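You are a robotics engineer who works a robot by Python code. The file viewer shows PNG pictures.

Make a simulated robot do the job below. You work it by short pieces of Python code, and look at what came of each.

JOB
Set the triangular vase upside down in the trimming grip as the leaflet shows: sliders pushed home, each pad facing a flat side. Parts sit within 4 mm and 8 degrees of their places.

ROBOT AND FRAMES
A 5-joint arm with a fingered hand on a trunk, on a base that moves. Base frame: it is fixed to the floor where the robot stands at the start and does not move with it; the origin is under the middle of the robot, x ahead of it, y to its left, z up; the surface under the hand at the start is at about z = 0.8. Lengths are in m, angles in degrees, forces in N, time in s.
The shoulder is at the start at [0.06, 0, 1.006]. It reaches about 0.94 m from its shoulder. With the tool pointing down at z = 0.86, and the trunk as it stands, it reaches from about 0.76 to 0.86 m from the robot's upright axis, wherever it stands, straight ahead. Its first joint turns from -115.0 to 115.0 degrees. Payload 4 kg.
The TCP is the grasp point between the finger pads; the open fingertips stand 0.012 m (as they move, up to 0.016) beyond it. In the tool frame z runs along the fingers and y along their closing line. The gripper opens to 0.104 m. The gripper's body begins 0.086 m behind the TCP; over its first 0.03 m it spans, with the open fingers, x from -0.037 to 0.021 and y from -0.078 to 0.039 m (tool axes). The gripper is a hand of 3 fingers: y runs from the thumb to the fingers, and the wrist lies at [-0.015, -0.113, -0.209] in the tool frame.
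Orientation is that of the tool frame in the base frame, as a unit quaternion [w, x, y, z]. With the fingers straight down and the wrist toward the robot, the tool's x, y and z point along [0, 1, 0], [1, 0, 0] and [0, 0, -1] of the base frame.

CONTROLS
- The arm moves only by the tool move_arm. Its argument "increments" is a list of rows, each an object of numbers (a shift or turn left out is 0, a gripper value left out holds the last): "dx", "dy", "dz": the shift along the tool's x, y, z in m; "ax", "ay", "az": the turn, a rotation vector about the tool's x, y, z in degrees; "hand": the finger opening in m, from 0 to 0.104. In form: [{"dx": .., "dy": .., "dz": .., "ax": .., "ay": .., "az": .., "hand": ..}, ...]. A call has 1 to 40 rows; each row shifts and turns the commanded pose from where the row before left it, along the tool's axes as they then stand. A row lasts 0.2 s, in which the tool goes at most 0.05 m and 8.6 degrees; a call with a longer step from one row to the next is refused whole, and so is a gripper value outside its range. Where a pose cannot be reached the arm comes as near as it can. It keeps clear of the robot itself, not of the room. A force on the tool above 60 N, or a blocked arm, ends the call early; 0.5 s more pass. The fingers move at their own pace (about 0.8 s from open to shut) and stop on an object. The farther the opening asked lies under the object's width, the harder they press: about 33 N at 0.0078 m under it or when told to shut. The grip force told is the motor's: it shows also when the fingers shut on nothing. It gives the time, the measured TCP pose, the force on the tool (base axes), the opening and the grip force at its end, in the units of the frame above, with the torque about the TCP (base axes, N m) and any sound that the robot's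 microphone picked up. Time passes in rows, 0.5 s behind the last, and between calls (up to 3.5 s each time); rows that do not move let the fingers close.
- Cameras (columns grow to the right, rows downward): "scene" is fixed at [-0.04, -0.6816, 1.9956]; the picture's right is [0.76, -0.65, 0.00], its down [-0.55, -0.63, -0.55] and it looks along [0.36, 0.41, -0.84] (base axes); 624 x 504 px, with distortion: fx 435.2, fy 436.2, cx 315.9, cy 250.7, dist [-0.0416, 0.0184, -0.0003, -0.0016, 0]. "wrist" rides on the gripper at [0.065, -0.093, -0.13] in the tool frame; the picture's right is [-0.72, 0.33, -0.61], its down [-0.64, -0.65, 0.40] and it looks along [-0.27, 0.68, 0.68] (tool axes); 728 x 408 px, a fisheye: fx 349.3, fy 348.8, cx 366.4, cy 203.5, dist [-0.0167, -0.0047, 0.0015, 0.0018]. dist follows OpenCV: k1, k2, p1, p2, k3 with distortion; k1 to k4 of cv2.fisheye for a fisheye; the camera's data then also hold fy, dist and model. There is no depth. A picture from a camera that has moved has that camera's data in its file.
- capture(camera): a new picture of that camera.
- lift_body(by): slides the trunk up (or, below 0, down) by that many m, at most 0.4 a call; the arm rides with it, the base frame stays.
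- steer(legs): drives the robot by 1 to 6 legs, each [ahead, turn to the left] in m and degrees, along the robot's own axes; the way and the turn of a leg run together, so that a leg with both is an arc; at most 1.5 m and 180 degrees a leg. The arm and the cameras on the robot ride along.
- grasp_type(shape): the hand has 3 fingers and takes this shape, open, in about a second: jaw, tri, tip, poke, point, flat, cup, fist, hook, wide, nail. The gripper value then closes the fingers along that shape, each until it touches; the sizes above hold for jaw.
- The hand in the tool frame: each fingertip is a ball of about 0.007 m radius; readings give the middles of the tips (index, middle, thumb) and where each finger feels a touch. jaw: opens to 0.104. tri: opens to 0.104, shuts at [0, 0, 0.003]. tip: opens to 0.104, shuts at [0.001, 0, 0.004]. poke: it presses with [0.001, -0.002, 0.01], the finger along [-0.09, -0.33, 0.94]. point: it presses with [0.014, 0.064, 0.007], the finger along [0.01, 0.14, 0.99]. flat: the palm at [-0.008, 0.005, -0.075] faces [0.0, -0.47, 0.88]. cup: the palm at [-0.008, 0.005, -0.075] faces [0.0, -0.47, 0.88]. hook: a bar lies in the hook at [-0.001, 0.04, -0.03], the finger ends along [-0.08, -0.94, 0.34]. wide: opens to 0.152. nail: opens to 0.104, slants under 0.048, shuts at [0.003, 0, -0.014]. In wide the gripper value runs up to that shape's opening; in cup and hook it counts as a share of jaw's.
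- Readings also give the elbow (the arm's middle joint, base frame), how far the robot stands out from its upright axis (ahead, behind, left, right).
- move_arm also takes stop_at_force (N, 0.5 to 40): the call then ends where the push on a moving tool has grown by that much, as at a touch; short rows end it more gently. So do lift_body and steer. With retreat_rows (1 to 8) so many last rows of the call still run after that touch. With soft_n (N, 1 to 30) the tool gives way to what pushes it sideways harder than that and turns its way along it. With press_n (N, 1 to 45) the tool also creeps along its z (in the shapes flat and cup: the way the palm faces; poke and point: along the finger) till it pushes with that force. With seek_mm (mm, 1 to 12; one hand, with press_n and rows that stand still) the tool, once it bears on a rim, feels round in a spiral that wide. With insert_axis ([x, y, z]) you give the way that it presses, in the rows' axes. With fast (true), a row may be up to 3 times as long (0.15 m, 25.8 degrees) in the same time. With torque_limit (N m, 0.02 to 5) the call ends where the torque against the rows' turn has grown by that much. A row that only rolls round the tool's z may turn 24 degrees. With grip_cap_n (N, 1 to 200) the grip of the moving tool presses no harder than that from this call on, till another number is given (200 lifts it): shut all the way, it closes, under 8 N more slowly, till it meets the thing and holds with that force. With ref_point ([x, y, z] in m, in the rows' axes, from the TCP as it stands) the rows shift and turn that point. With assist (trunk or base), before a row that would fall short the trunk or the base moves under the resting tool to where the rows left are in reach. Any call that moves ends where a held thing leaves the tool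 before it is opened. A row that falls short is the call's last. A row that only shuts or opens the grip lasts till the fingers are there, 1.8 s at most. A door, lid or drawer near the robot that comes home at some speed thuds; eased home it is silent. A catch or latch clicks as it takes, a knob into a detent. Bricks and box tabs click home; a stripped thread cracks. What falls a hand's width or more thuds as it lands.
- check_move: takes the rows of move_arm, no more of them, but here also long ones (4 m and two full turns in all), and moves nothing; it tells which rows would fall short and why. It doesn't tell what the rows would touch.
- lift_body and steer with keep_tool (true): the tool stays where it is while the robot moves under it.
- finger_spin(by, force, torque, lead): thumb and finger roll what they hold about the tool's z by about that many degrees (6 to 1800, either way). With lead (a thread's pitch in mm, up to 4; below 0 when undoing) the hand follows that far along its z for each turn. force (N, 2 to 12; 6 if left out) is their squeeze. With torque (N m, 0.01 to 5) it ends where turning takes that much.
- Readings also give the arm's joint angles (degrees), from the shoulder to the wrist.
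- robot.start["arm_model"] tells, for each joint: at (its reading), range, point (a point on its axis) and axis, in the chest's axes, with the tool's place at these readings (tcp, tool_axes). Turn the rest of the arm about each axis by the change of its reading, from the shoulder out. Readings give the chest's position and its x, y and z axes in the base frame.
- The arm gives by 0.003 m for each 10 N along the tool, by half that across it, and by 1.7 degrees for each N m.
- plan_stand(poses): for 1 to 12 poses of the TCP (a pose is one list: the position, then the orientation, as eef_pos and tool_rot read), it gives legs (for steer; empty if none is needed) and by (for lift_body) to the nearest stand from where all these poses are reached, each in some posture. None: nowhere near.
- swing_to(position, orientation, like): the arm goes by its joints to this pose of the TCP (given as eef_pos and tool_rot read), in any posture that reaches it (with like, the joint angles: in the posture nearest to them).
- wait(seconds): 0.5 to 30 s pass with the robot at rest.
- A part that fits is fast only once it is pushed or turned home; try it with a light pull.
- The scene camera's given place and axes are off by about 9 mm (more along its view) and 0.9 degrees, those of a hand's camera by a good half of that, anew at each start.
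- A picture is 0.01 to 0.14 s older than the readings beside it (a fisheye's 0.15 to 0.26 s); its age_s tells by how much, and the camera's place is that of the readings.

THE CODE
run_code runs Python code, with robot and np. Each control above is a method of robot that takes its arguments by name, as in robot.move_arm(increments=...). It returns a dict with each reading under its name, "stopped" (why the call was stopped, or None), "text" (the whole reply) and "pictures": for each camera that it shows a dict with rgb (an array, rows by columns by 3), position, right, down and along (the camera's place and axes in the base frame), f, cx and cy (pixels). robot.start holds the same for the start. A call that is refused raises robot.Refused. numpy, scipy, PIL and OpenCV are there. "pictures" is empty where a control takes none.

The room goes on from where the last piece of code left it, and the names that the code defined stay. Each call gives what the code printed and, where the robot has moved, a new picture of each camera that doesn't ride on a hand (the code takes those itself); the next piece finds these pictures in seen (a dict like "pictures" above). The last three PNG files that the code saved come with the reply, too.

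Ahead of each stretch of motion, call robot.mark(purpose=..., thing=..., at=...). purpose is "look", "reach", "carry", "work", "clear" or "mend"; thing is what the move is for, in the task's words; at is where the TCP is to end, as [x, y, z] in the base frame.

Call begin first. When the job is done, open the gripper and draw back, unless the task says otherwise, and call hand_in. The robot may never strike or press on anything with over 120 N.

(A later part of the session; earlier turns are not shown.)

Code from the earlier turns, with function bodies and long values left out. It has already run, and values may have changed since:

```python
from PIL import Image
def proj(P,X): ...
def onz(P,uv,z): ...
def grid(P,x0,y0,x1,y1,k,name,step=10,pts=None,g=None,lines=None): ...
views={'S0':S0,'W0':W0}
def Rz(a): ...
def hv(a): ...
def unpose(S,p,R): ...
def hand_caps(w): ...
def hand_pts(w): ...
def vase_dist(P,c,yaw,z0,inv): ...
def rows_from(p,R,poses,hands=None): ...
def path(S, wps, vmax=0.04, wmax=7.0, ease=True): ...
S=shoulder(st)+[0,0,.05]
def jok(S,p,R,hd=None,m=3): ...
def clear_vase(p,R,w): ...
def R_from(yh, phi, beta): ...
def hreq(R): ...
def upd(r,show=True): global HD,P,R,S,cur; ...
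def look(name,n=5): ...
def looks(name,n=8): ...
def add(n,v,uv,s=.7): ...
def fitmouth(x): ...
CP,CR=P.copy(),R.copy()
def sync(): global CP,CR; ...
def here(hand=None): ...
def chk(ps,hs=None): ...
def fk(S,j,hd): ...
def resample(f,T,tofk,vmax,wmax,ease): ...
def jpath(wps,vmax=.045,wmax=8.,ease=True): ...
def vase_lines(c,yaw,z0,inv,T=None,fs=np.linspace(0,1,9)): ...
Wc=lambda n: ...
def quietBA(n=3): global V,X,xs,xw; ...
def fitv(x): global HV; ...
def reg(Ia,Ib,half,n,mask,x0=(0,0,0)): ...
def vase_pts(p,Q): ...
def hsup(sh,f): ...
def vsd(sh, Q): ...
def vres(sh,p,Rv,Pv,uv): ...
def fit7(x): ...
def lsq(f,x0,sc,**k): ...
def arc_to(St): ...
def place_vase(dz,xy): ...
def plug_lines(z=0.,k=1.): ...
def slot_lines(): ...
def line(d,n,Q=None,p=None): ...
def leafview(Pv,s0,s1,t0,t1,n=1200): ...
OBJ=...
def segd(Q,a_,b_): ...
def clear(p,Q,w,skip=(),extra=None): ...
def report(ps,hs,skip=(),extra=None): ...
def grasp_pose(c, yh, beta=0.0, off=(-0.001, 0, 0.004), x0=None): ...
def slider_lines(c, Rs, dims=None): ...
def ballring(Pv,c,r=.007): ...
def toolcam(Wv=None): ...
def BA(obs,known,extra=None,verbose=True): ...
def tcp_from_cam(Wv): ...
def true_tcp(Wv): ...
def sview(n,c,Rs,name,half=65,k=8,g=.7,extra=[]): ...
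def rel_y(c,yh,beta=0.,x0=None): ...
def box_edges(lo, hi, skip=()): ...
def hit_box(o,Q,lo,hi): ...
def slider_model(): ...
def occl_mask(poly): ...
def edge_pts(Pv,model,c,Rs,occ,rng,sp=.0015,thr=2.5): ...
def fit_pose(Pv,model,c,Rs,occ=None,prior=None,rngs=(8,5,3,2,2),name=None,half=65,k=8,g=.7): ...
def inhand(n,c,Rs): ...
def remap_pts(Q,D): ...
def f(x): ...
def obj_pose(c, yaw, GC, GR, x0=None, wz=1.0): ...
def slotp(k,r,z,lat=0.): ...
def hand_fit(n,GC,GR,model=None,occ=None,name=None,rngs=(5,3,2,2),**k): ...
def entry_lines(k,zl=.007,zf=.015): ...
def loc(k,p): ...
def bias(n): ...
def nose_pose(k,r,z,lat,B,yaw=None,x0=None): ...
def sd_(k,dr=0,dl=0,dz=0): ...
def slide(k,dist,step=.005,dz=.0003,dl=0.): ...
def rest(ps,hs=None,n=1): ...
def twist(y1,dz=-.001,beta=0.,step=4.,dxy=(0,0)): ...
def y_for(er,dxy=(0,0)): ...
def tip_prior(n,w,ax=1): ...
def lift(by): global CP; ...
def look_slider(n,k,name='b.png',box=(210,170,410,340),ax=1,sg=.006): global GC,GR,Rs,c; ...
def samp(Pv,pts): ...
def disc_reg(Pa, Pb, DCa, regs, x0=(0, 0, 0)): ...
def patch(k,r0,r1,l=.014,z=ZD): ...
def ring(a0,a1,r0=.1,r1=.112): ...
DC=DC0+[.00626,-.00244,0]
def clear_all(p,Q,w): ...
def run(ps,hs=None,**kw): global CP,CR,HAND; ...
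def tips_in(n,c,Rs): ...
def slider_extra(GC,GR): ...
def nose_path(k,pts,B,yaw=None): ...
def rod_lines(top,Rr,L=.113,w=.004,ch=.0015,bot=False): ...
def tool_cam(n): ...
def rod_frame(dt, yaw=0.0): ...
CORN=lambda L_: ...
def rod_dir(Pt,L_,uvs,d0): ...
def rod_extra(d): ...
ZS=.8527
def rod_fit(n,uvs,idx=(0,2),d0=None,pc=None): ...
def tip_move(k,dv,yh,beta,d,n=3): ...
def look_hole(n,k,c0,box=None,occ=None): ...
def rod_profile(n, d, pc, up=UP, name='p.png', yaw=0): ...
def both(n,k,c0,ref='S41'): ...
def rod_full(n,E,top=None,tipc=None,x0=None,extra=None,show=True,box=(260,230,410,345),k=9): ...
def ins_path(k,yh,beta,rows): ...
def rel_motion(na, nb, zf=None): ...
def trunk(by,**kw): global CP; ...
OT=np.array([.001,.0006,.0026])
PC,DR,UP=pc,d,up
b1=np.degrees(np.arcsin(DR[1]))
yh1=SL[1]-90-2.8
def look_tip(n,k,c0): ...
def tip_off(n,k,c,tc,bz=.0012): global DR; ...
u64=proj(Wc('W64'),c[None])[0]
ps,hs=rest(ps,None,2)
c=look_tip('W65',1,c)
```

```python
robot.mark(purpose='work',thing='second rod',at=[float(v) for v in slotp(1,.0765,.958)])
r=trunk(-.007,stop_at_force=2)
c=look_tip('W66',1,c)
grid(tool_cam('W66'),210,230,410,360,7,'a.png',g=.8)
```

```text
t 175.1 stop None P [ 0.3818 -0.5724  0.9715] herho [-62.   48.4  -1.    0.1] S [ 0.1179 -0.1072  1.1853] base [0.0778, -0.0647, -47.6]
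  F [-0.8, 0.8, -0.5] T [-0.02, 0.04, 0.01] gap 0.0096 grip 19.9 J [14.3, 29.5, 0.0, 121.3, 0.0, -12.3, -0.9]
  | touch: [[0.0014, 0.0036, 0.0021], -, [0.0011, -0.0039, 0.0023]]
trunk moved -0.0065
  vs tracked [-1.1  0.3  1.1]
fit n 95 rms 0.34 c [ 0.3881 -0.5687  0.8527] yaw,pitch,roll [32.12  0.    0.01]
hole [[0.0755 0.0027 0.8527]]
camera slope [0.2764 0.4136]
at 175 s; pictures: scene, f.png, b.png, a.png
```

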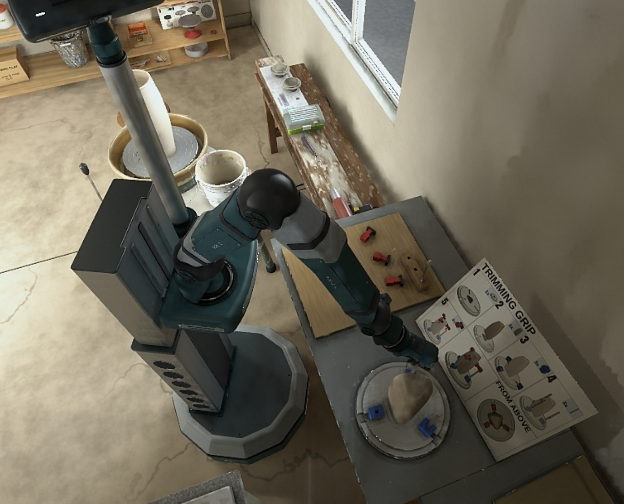

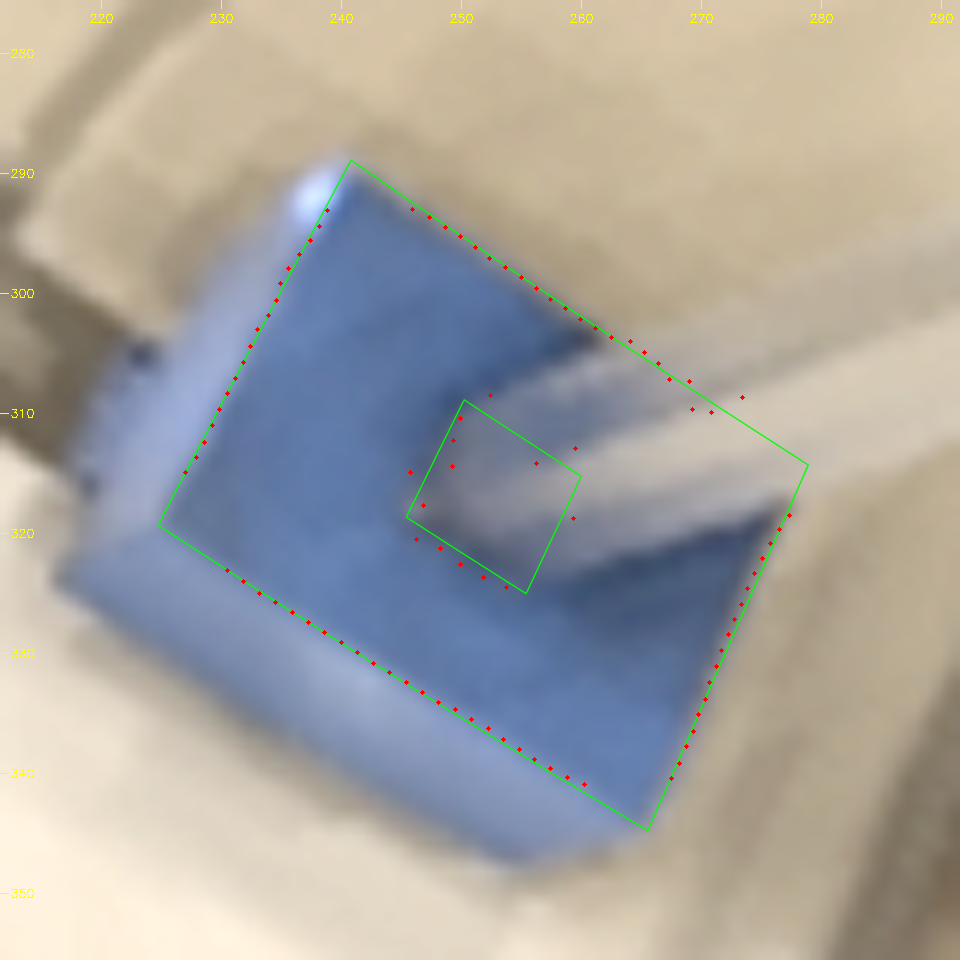

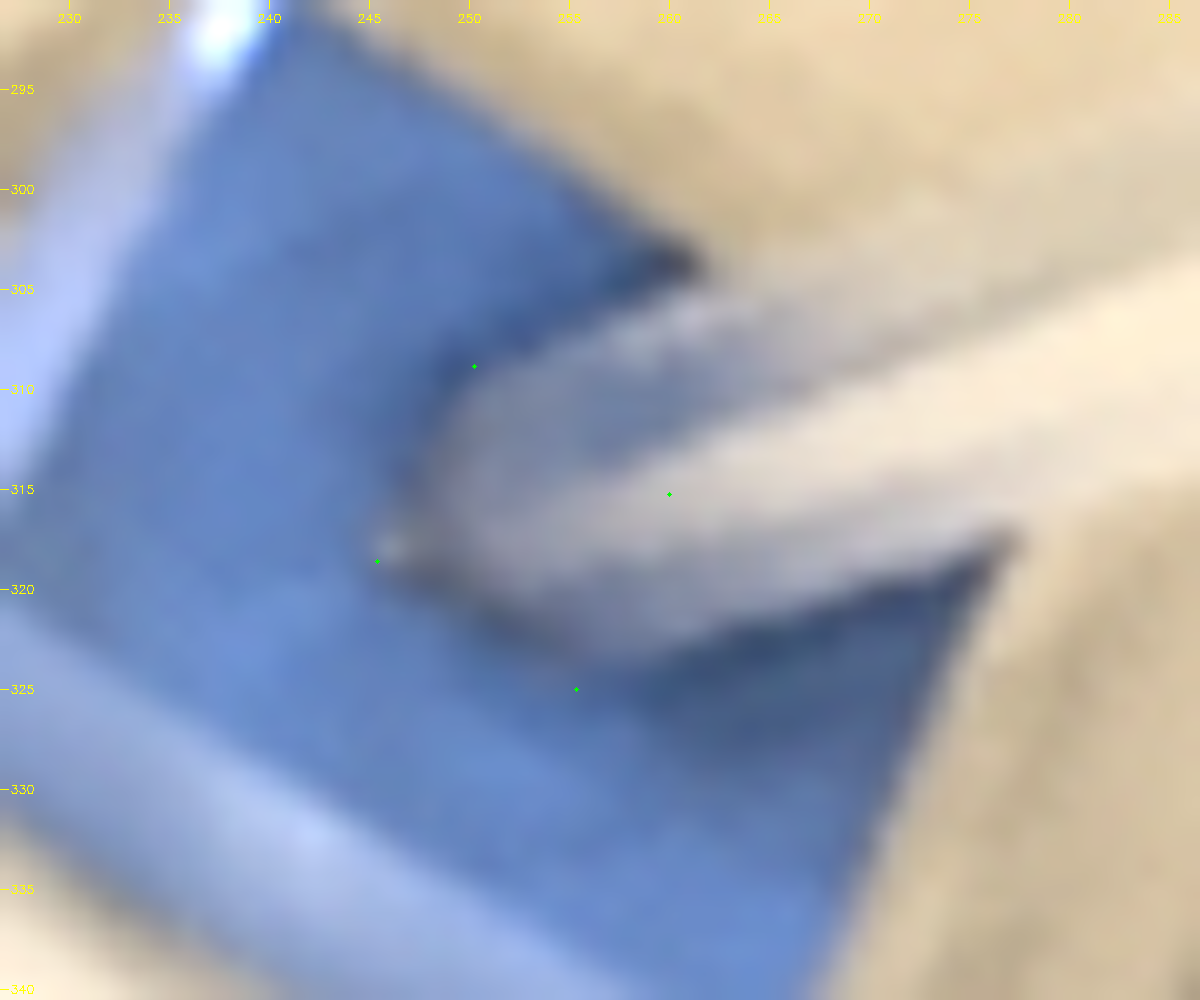

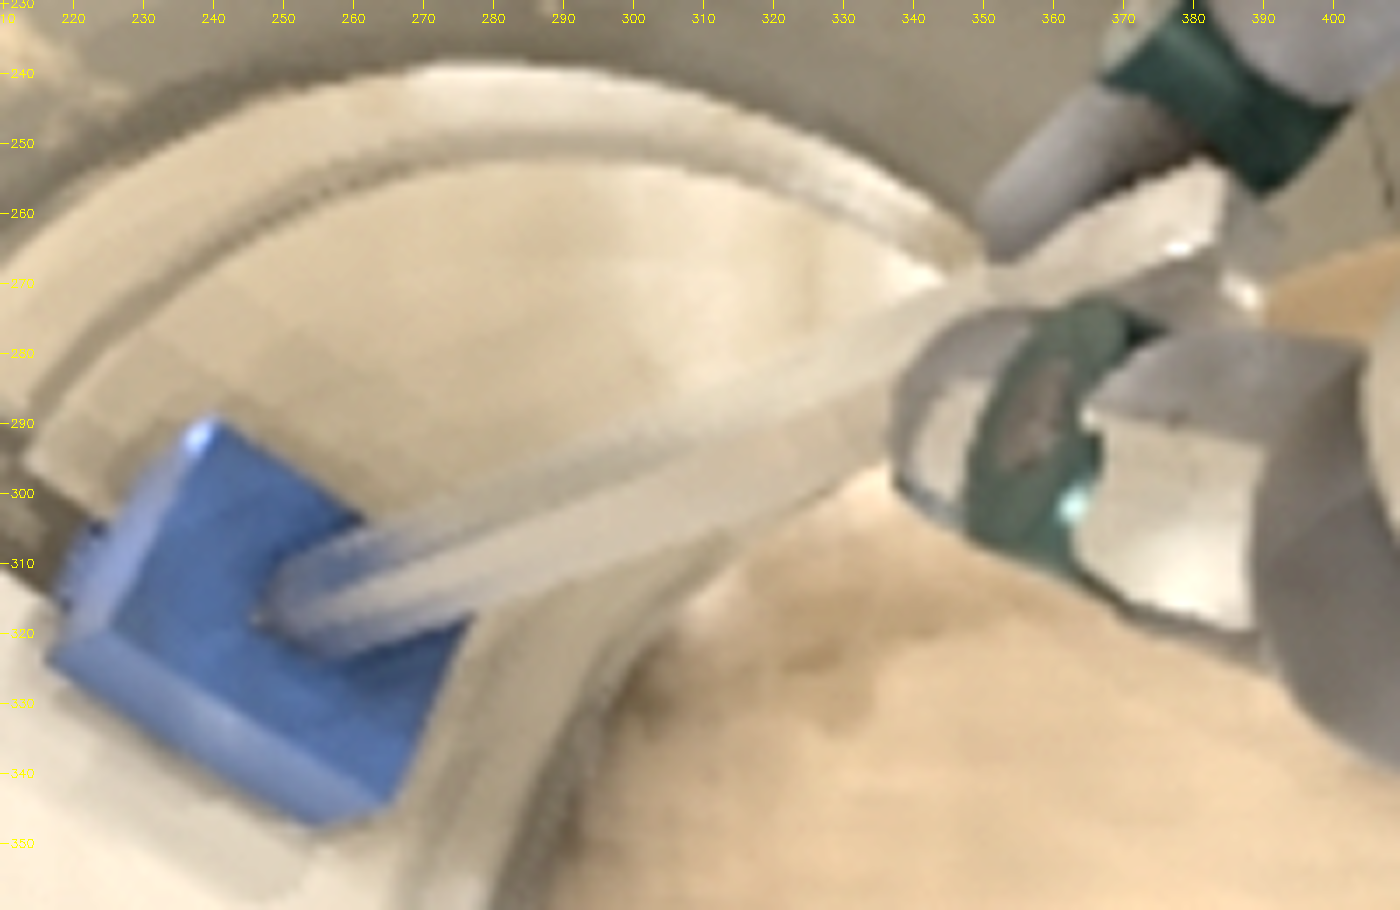

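```python
print(loc(1,DC+CR@DR)[0,:2])
rows=[(.0005,0,-.001),(.002,0,-.003),(.0035,0,-.006),(.0045,0,-.009),(.005,0,-.012),(.005,0,-.0145),(.005,0,-.017),(.005,0,-.0195)]
ps=ins_path(1,yh1,b1,rows); ps,hs=rest(ps); Pb=P.copy()
r=run(ps,[0.]*len(ps),stop_at_force=3,grip_cap_n=8); print(P-Pb)
c=look_tip('W67',1,c)
grid(tool_cam('W67'),210,230,410,360,7,'a.png',g=.8)
```

```text
[0.0612 0.0088]
t 177.0 stop stopped in row 7: the force on the tool changed by as much as was asked; the commanded pose now lies on the row's line, as far along as the tool got P [ 0.3879 -0.5711  0.9598] herho [-61.3  48.5  -0.6  -0.1] S [ 0.1178 -0.1072  1.1853] base [0.0778, -0.0647, -47.6]
  F [-0.4, 0.0, 1.7] T [0.01, 0.02, -0.01] gap 0.0076 grip 8.2 J [13.8, 31.1, 0.0, 121.2, 0.0, -13.9, -0.6]
  | touch: [[0.0024, 0.0031, 0.0025], -, [0.001, -0.0039, 0.003]]
  | joints allow a turn about the tool's z of: [0.0, 0.0]
  | stopped in row 7: the force on the tool changed by as much as was asked; the commanded pose now lies on the row's line, as far along as the tool got
  off aim mm [ 0.7 -1.   8.9] deg [-0.01  0.12  0.08]
[ 0.0061  0.0013 -0.0117]
fit n 92 rms 0.27 c [ 0.3906 -0.5683  0.8527] yaw,pitch,roll [31.76 -0.    0.  ]
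hole [[0.0778 0.0016 0.8527]]
camera slope [0.3056 0.4388]
at 177 s; pictures: scene, f.png, b.png, a.png
```

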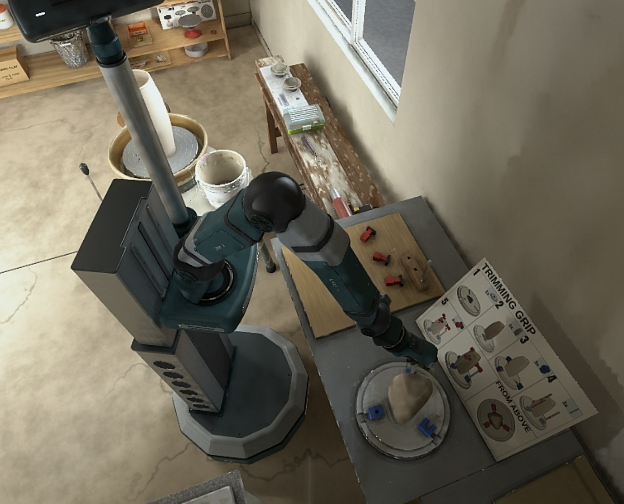

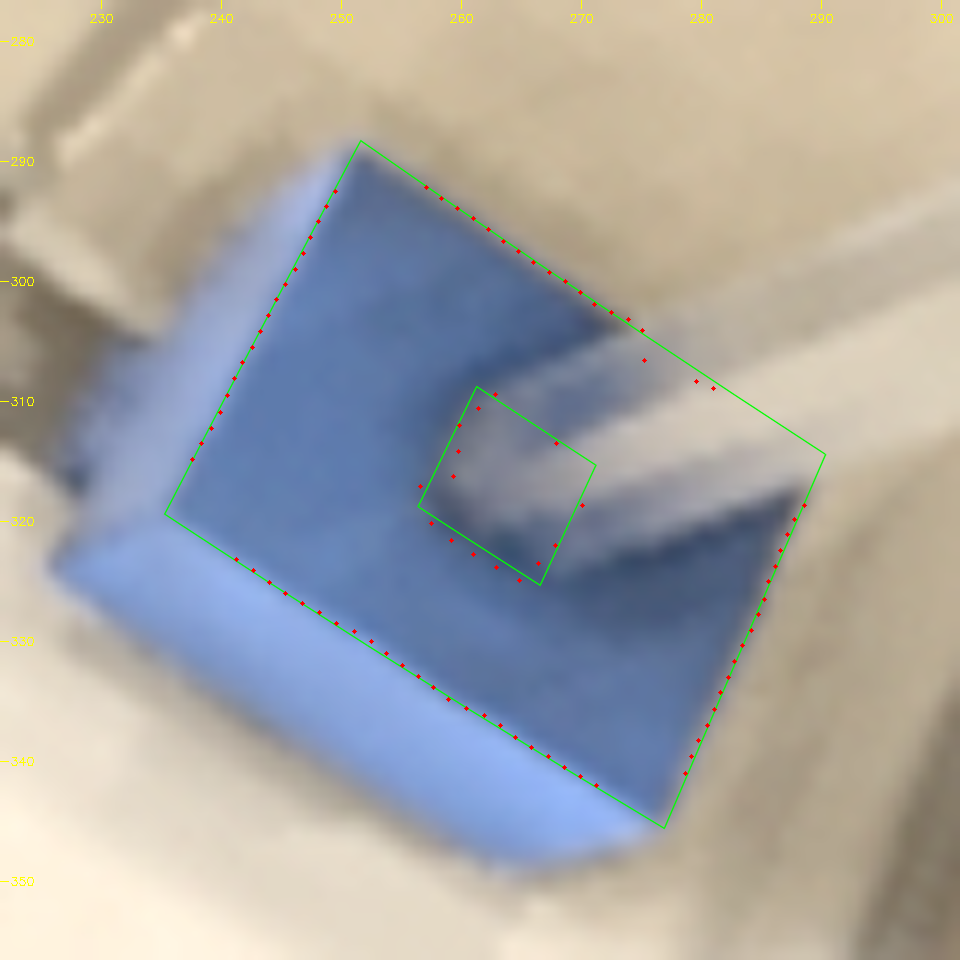

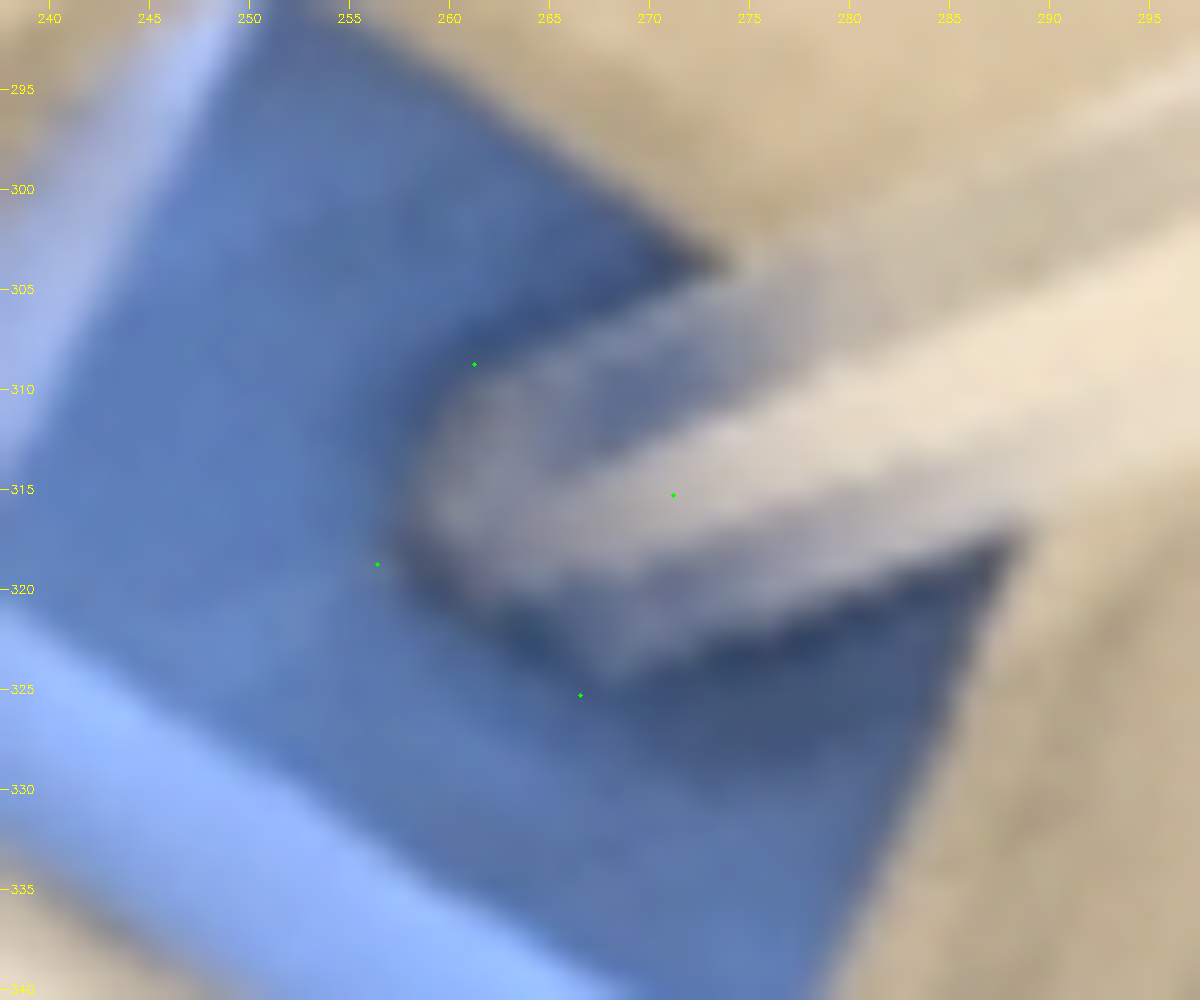

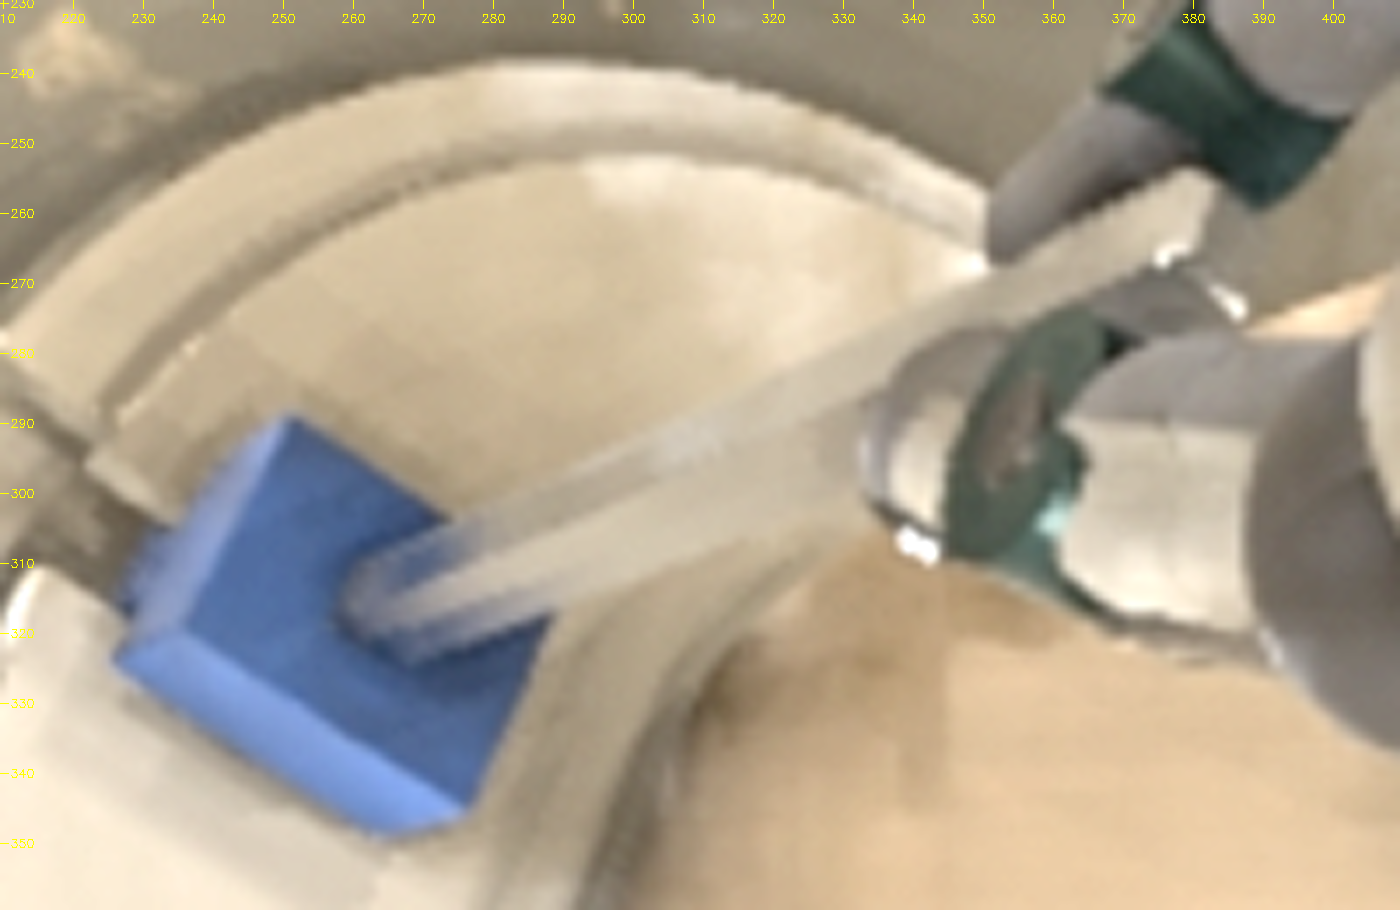

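```python
robot.mark(purpose='clear',thing='second rod',at=[float(v) for v in CP+[0,0,.05]])
r=run([(CP.copy(),CR.copy())]*2,[.016,.024])
r=trunk(.05)
OBJ['R1']=(slotp(1,.0762,.85),slotp(1,.0762,.972),.006)
r3=np.array([.642,-.396,.958]); BETA=-1.
gR,QR=grasp_pose(r3-[0,0,.02],-21,BETA,OT,[52,-8]); print(gR)
h,e,rho,_=unpose(S,CP,CR); pre=gR[:3]+[-.002,.001,.045]
wps=[np.r_[CP,e,rho,.024],np.r_[.52,-.48,1.012,50,-6,.03],np.r_[pre+[-.02,-.014,.012],gR[3:],.032],np.r_[pre,gR[3:],.032]]
ps,hs=path(S,wps,.042,8); ps,hs=rest(ps,hs,2)
if report(ps,hs):
    robot.mark(purpose='reach',thing='third rod',at=[float(v) for v in gR[:3]])
    r=run(ps,hs)
    look('W68',10); Pv=Wc('W68')
    grid(Pv,210,230,400,350,7,'b.png',g=.8,lines=rod_lines(r3,Rz(-21)))
    S68=looks('S68',12); grid(S68,350,335,460,465,8,'s.png',g=.8,lines=[[slotp(k,.0762,ZS),slotp(k,.0762,.974)] for k in(1,3)])
```

```text
t 178.7 stop None P [ 0.3879 -0.5712  0.9593] herho [-61.3  48.5  -0.6  -0.1] S [ 0.1179 -0.1074  1.1854] base [0.0778, -0.0647, -47.6]
  F [-0.2, -1.1, 0.3] T [0.03, 0.02, 0.03] gap 0.0258 grip 0.1 J [13.9, 31.1, 0.0, 121.2, 0.0, -14.0, -0.6]
  | mean force: [0.07, 0.01, 0.42]
  | joints allow a turn about the tool's z of: [0.0, 0.0]
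  off aim mm [ 0.  -0.1 -0.5] deg [0. 0. 0.]
t 179.9 stop None P [ 0.387  -0.5712  1.0097] herho [-61.4  48.5  -0.6  -0.1] S [ 0.1172 -0.1075  1.2346] base [0.0778, -0.0647, -47.6]
  F [0.1, 0.2, -0.1] T [0.0, -0.01, -0.01] gap 0.0256 grip 0.1 J [13.8, 31.1, 0.0, 121.2, 0.0, -13.9, -0.6]
trunk moved 0.0492
  vs tracked [-0.9 -0.1 -0.1]
[  0.6411  -0.3964   0.9407  51.4874 -10.8489]
12 [('R1', 27), ('R1', 37), ('R1', 68), ('R1', 104), ('leaf', 96), ('leaf', 75), ('leaf', 59), ('rod3', 36), ('rod3', 21), ('rod3', 18), ('rod3', 18), ('rod3', 18)]
J min [-18.  31. 105. -13. -11.] max [ 12.  41. 121.  -4.  -1.]
every row is in reach
t 182.4 stop None P [ 0.64   -0.3963  0.9872] herho [-29.7  51.3 -10.5  -0.1] S [ 0.1171 -0.1075  1.2346] base [0.0777, -0.0647, -47.6]
  F [-0.7, 0.0, 0.5] T [-0.03, 0.0, -0.04] gap 0.0334 grip 0.1 J [-17.8, 40.6, 0.0, 105.4, 0.0, -4.7, -10.4]
  | mean force: [0.43, 0.46, -0.26]
  | joints allow a turn about the tool's z of: [0.0, 0.0]
  off aim mm [ 0.9 -0.9  1.5] deg [ 0.03 -0.2  -0.39]
at 182 s; pictures: scene, b.png, s.png
```

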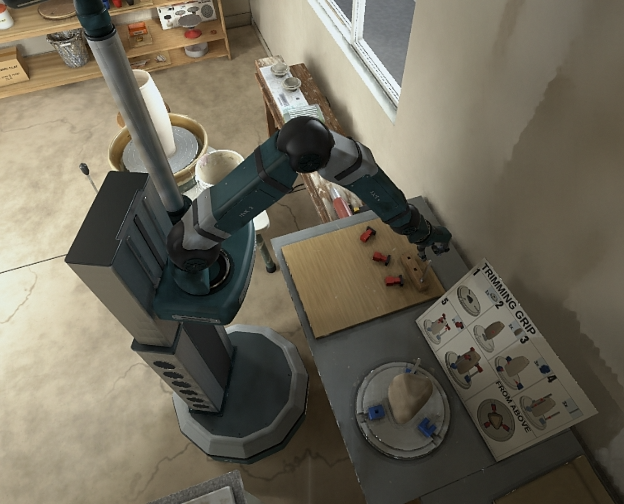

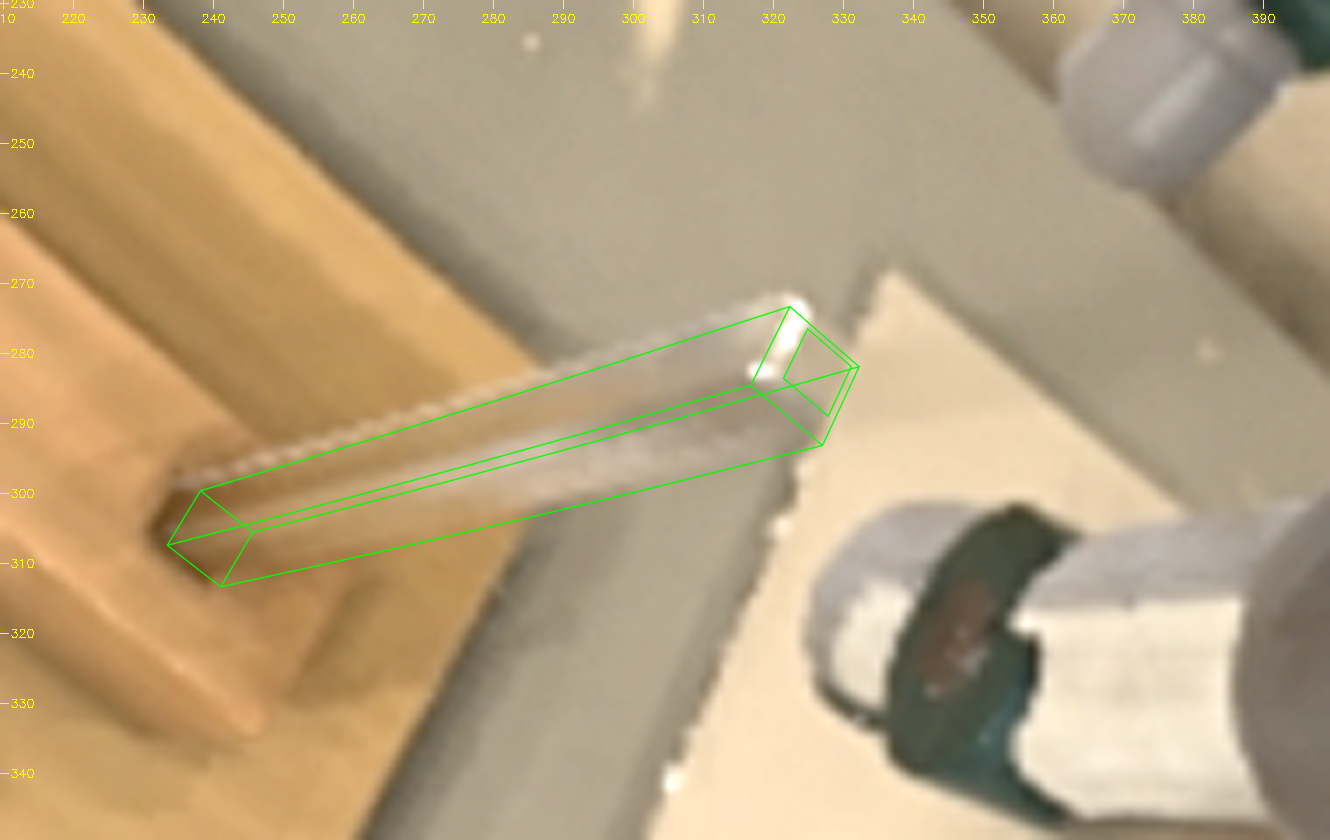

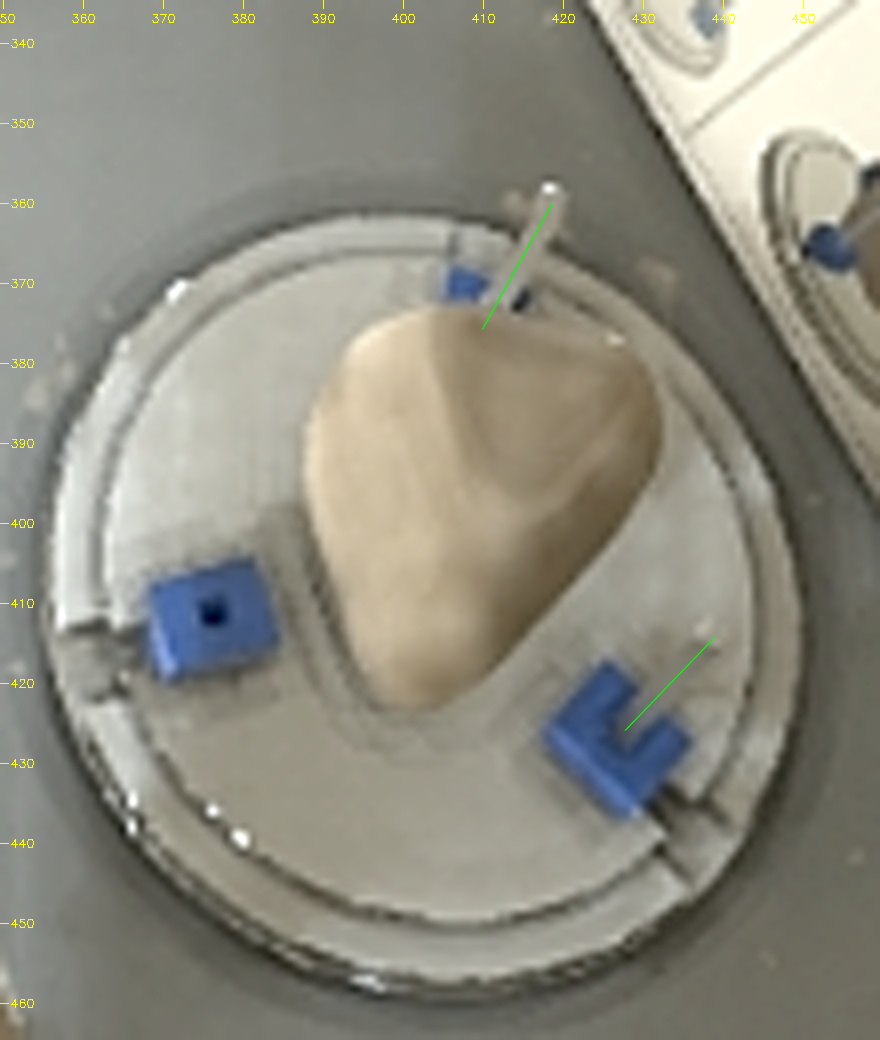

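```python
f_=onz(Pv,(230.3,305.2),.8414).ravel()+Rz(-21)@[.0045,-.0045,0]; print('foot',f_)
rt=onz(Pv,(326,281),.958).ravel(); print(rt); rt[:2]=(rt[:2]*2+f_[:2])/3
B=bias('W68'); print(B)
gR,QR=grasp_pose(rt+[0,0,-.02]+B,-21,BETA,OT,[52,-8])
h,e,rho,_=unpose(S,CP,CR)
ps,hs=path(S,[np.r_[CP,e,rho,.032],np.r_[gR[:3]+[0,0,.022],gR[3:],.028],np.r_[gR,.022]],.016,5); ps,hs=rest(ps,hs,2)
r=run(ps,hs)
look('W69',10); Pv=Wc('W69'); p_,Q_=tcp_from_cam(views['W69'])
grid(Pv,230,220,420,340,7,'a.png',g=.8,lines=rod_lines(rt,Rz(-21)),pts=p_+views['W69']['tips']@Q_.T)
t_=Q_.T@(rt-p_); d_=-Q_[2]; at=t_+d_*(.0026-t_[2])/d_[2]; print(at*1e3,t_*1e3)
```

```text
foot [ 0.6441 -0.3951  0.8414]
[ 0.6429 -0.3957  0.958 ]
[-0.001   0.0007 -0.0018]
t 184.1 stop None P [ 0.6432 -0.3973  0.9404] herho [-29.6  51.3 -10.4  -0.1] S [ 0.1172 -0.1075  1.2346] base [0.0778, -0.0647, -47.6]
  F [-0.2, -0.4, 0.7] T [0.0, 0.02, -0.02] gap 0.0249 grip 0.0 J [-17.9, 47.1, 0.0, 103.4, 0.0, -9.2, -10.3]
  | mean force: [0.18, -0.34, 0.11]
  | joints allow a turn about the tool's z of: [0.0, 0.0]
  off aim mm [ 1.8 -2.2  1.5] deg [ 0.01 -0.26 -0.4 ]
[ 0.6334 -1.2391  2.6   ] [ -1.547   -0.8023 -16.698 ]
at 184 s; pictures: scene, a.png
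```

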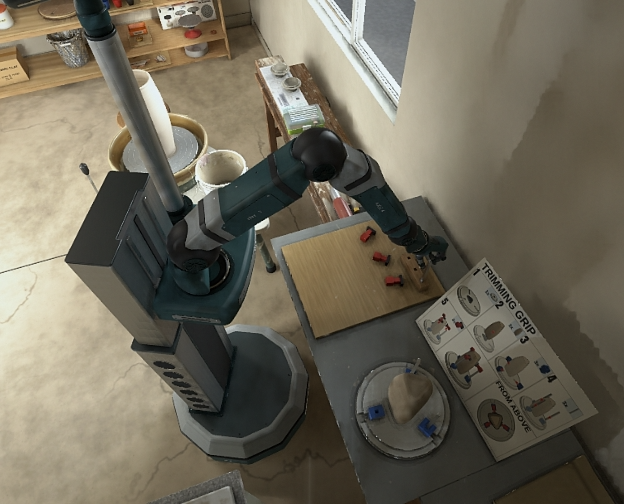

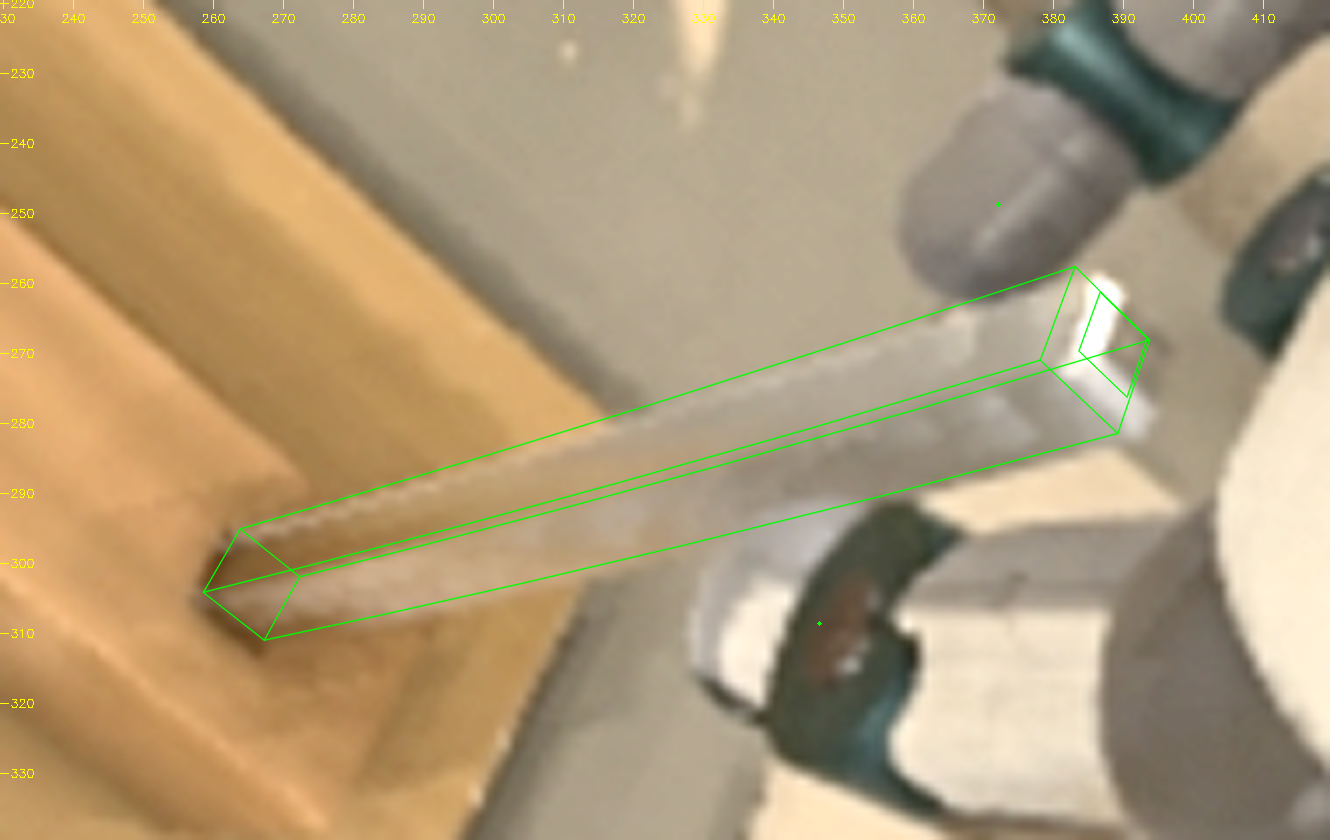

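```python
dv=CR@np.array([-.0017,-.0023,0]); dv[2]=0
ps=line(dv,1)*3; r=run(ps,[.016,.011,0.],grip_cap_n=5); print(cur['fingertips'])
robot.mark(purpose='carry',thing='third rod',at=[float(v) for v in slotp(2,.0765,.958)])
ps=[line([0,0,z],1)[0] for z in(.003,.009,.018,.03,.042,.05)]; ps,hs=rest(ps,None,2)
r=run(ps,None)
look('W70',10); grid(tool_cam('W70'),230,230,410,350,8,'a.png',g=.8)
```

```text
t 186.0 stop None P [ 0.6388 -0.3962  0.9408] herho [-29.7  51.3 -10.5  -0.1] S [ 0.1173 -0.1076  1.2346] base [0.0778, -0.0647, -47.6]
  F [0.1, 0.2, 0.1] T [-0.01, -0.03, -0.01] gap 0.0082 grip 5.2 J [-17.8, 46.8, 0.0, 103.9, 0.0, -9.4, -10.4]
  | mean force: [0.09, 0.07, 0.41]
  | touch: [[0.0017, 0.0036, 0.0034], -, [0.0007, -0.0045, 0.0033]]
  | joints allow a turn about the tool's z of: [0.0, 0.0]
  off aim mm [ 0.1 -0.3  1.9] deg [-0.05 -0.17 -0.21]
[[0.001, 0.0093, 0.003], [-0.0083, -0.0037, -0.0496], [0.001, -0.0095, 0.0032]]
t 188.0 stop None P [ 0.6371 -0.3955  0.9926] herho [-29.8  51.3 -10.5  -0.1] S [ 0.1173 -0.1075  1.2346] base [0.0778, -0.0647, -47.6]
  F [-0.6, 0.3, -1.0] T [0.01, 0.0, -0.02] gap 0.003 grip 5.3 J [-17.8, 39.6, 0.0, 106.1, 0.0, -4.3, -10.4]
  | mean force: [0.11, -0.05, -0.93]
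  | touch: [[0.0017, 0.0043, 0.0047], -, [0.0001, -0.0025, 0.0033]]
  | joints allow a turn about the tool's z of: [0.0, 0.0]
  off aim mm [-1.6  0.4  3.7] deg [-0.05 -0.16 -0.21]
at 188 s; pictures: scene, a.png
```

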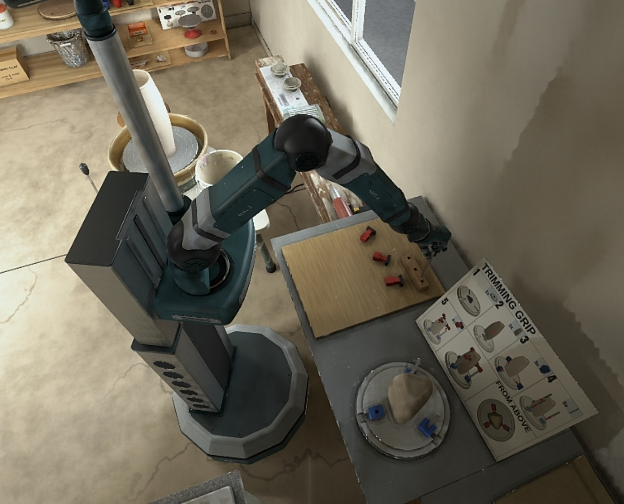

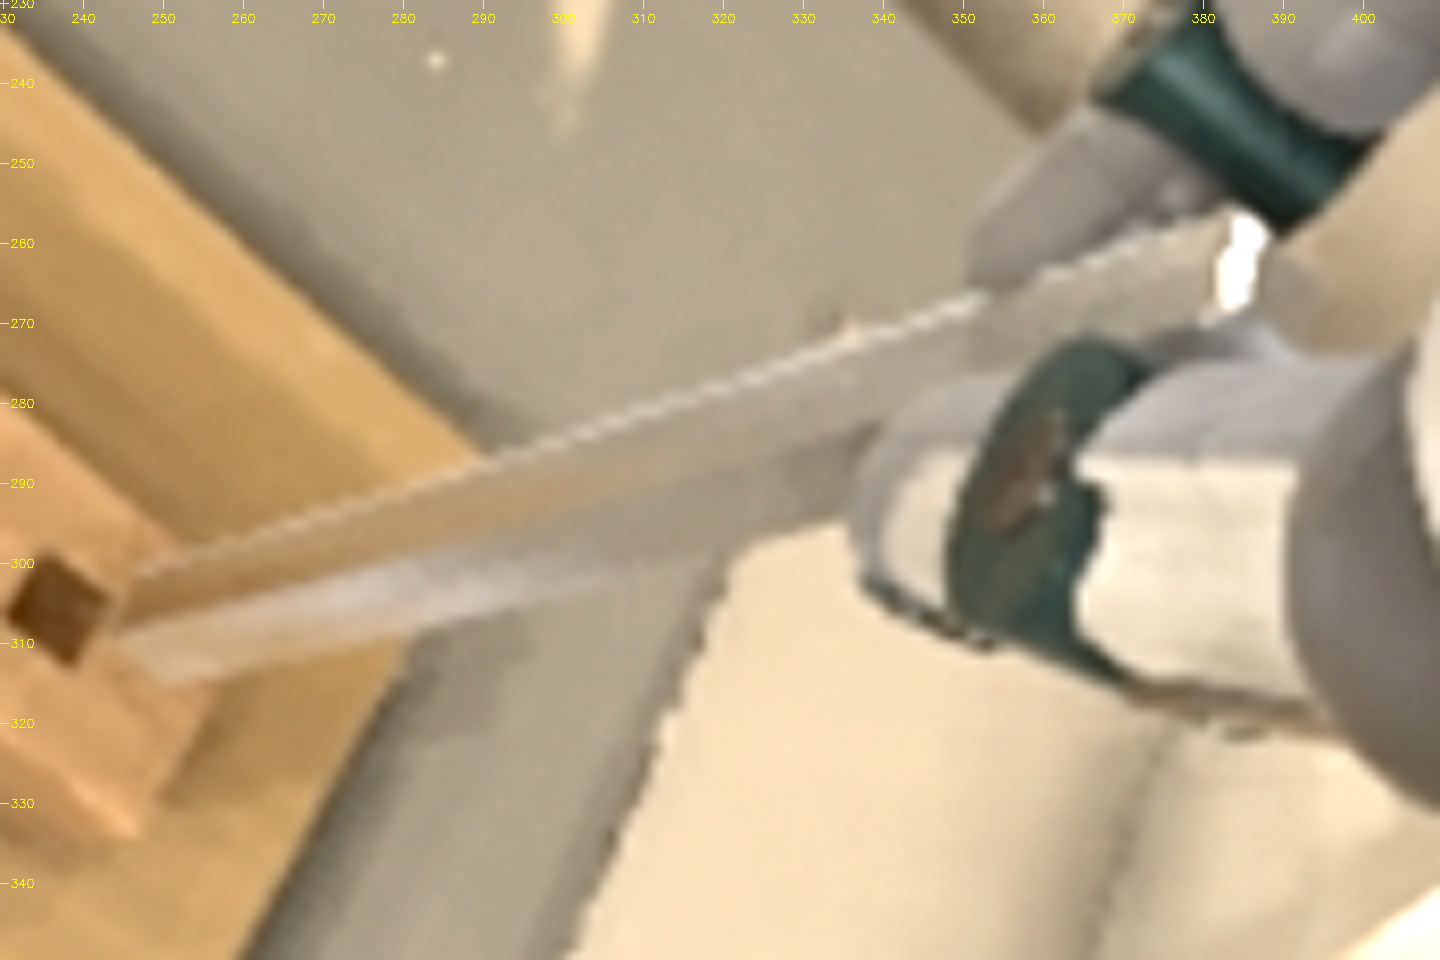

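```python
print(cur['fingertips'],cur['touch'])
E={'u':[(247,301.3),(270,294),(300,284),(335,272),(352,266.5),(383,255.7)],'n':[(245,309.5),(280,299.5),(315,289),(338,282.5)],'l':[(253,315.2),(280,309.3),(322,298.7),(335,295.5)]}
pc,d,up,yw,tip=rod_full('W70',E,top=(390,266),tipc={'n':(242.3,310),'u':(246.7,301.5),'l':(250.5,315.7)},x0=[.5,.3,6,-2,0,19],box=(230,230,410,350),k=8)
ims=[]
for n in('W44','W61','W70'):
    grid(Wc(n),325,225,415,325,6,'b.png',g=.8); ims.append(np.array(Image.open('b.png')))
Image.fromarray(np.hstack(ims)).save('c.png')
```

```text
[[0.0015, 0.0081, 0.0041], [-0.009, -0.0014, -0.0567], [-0.0003, -0.0098, 0.0027]] [[0.0017, 0.0043, 0.0047], None, [0.0001, -0.0025, 0.0033]]
pc,tilt,yaw,up [ 0.04  0.5   6.59 -2.78  3.11 18.72] rms 0.52 base dir [-0.024  0.013 -1.   ] yaw base -18.2
at 188 s; pictures: a.png, b.png, c.png
```

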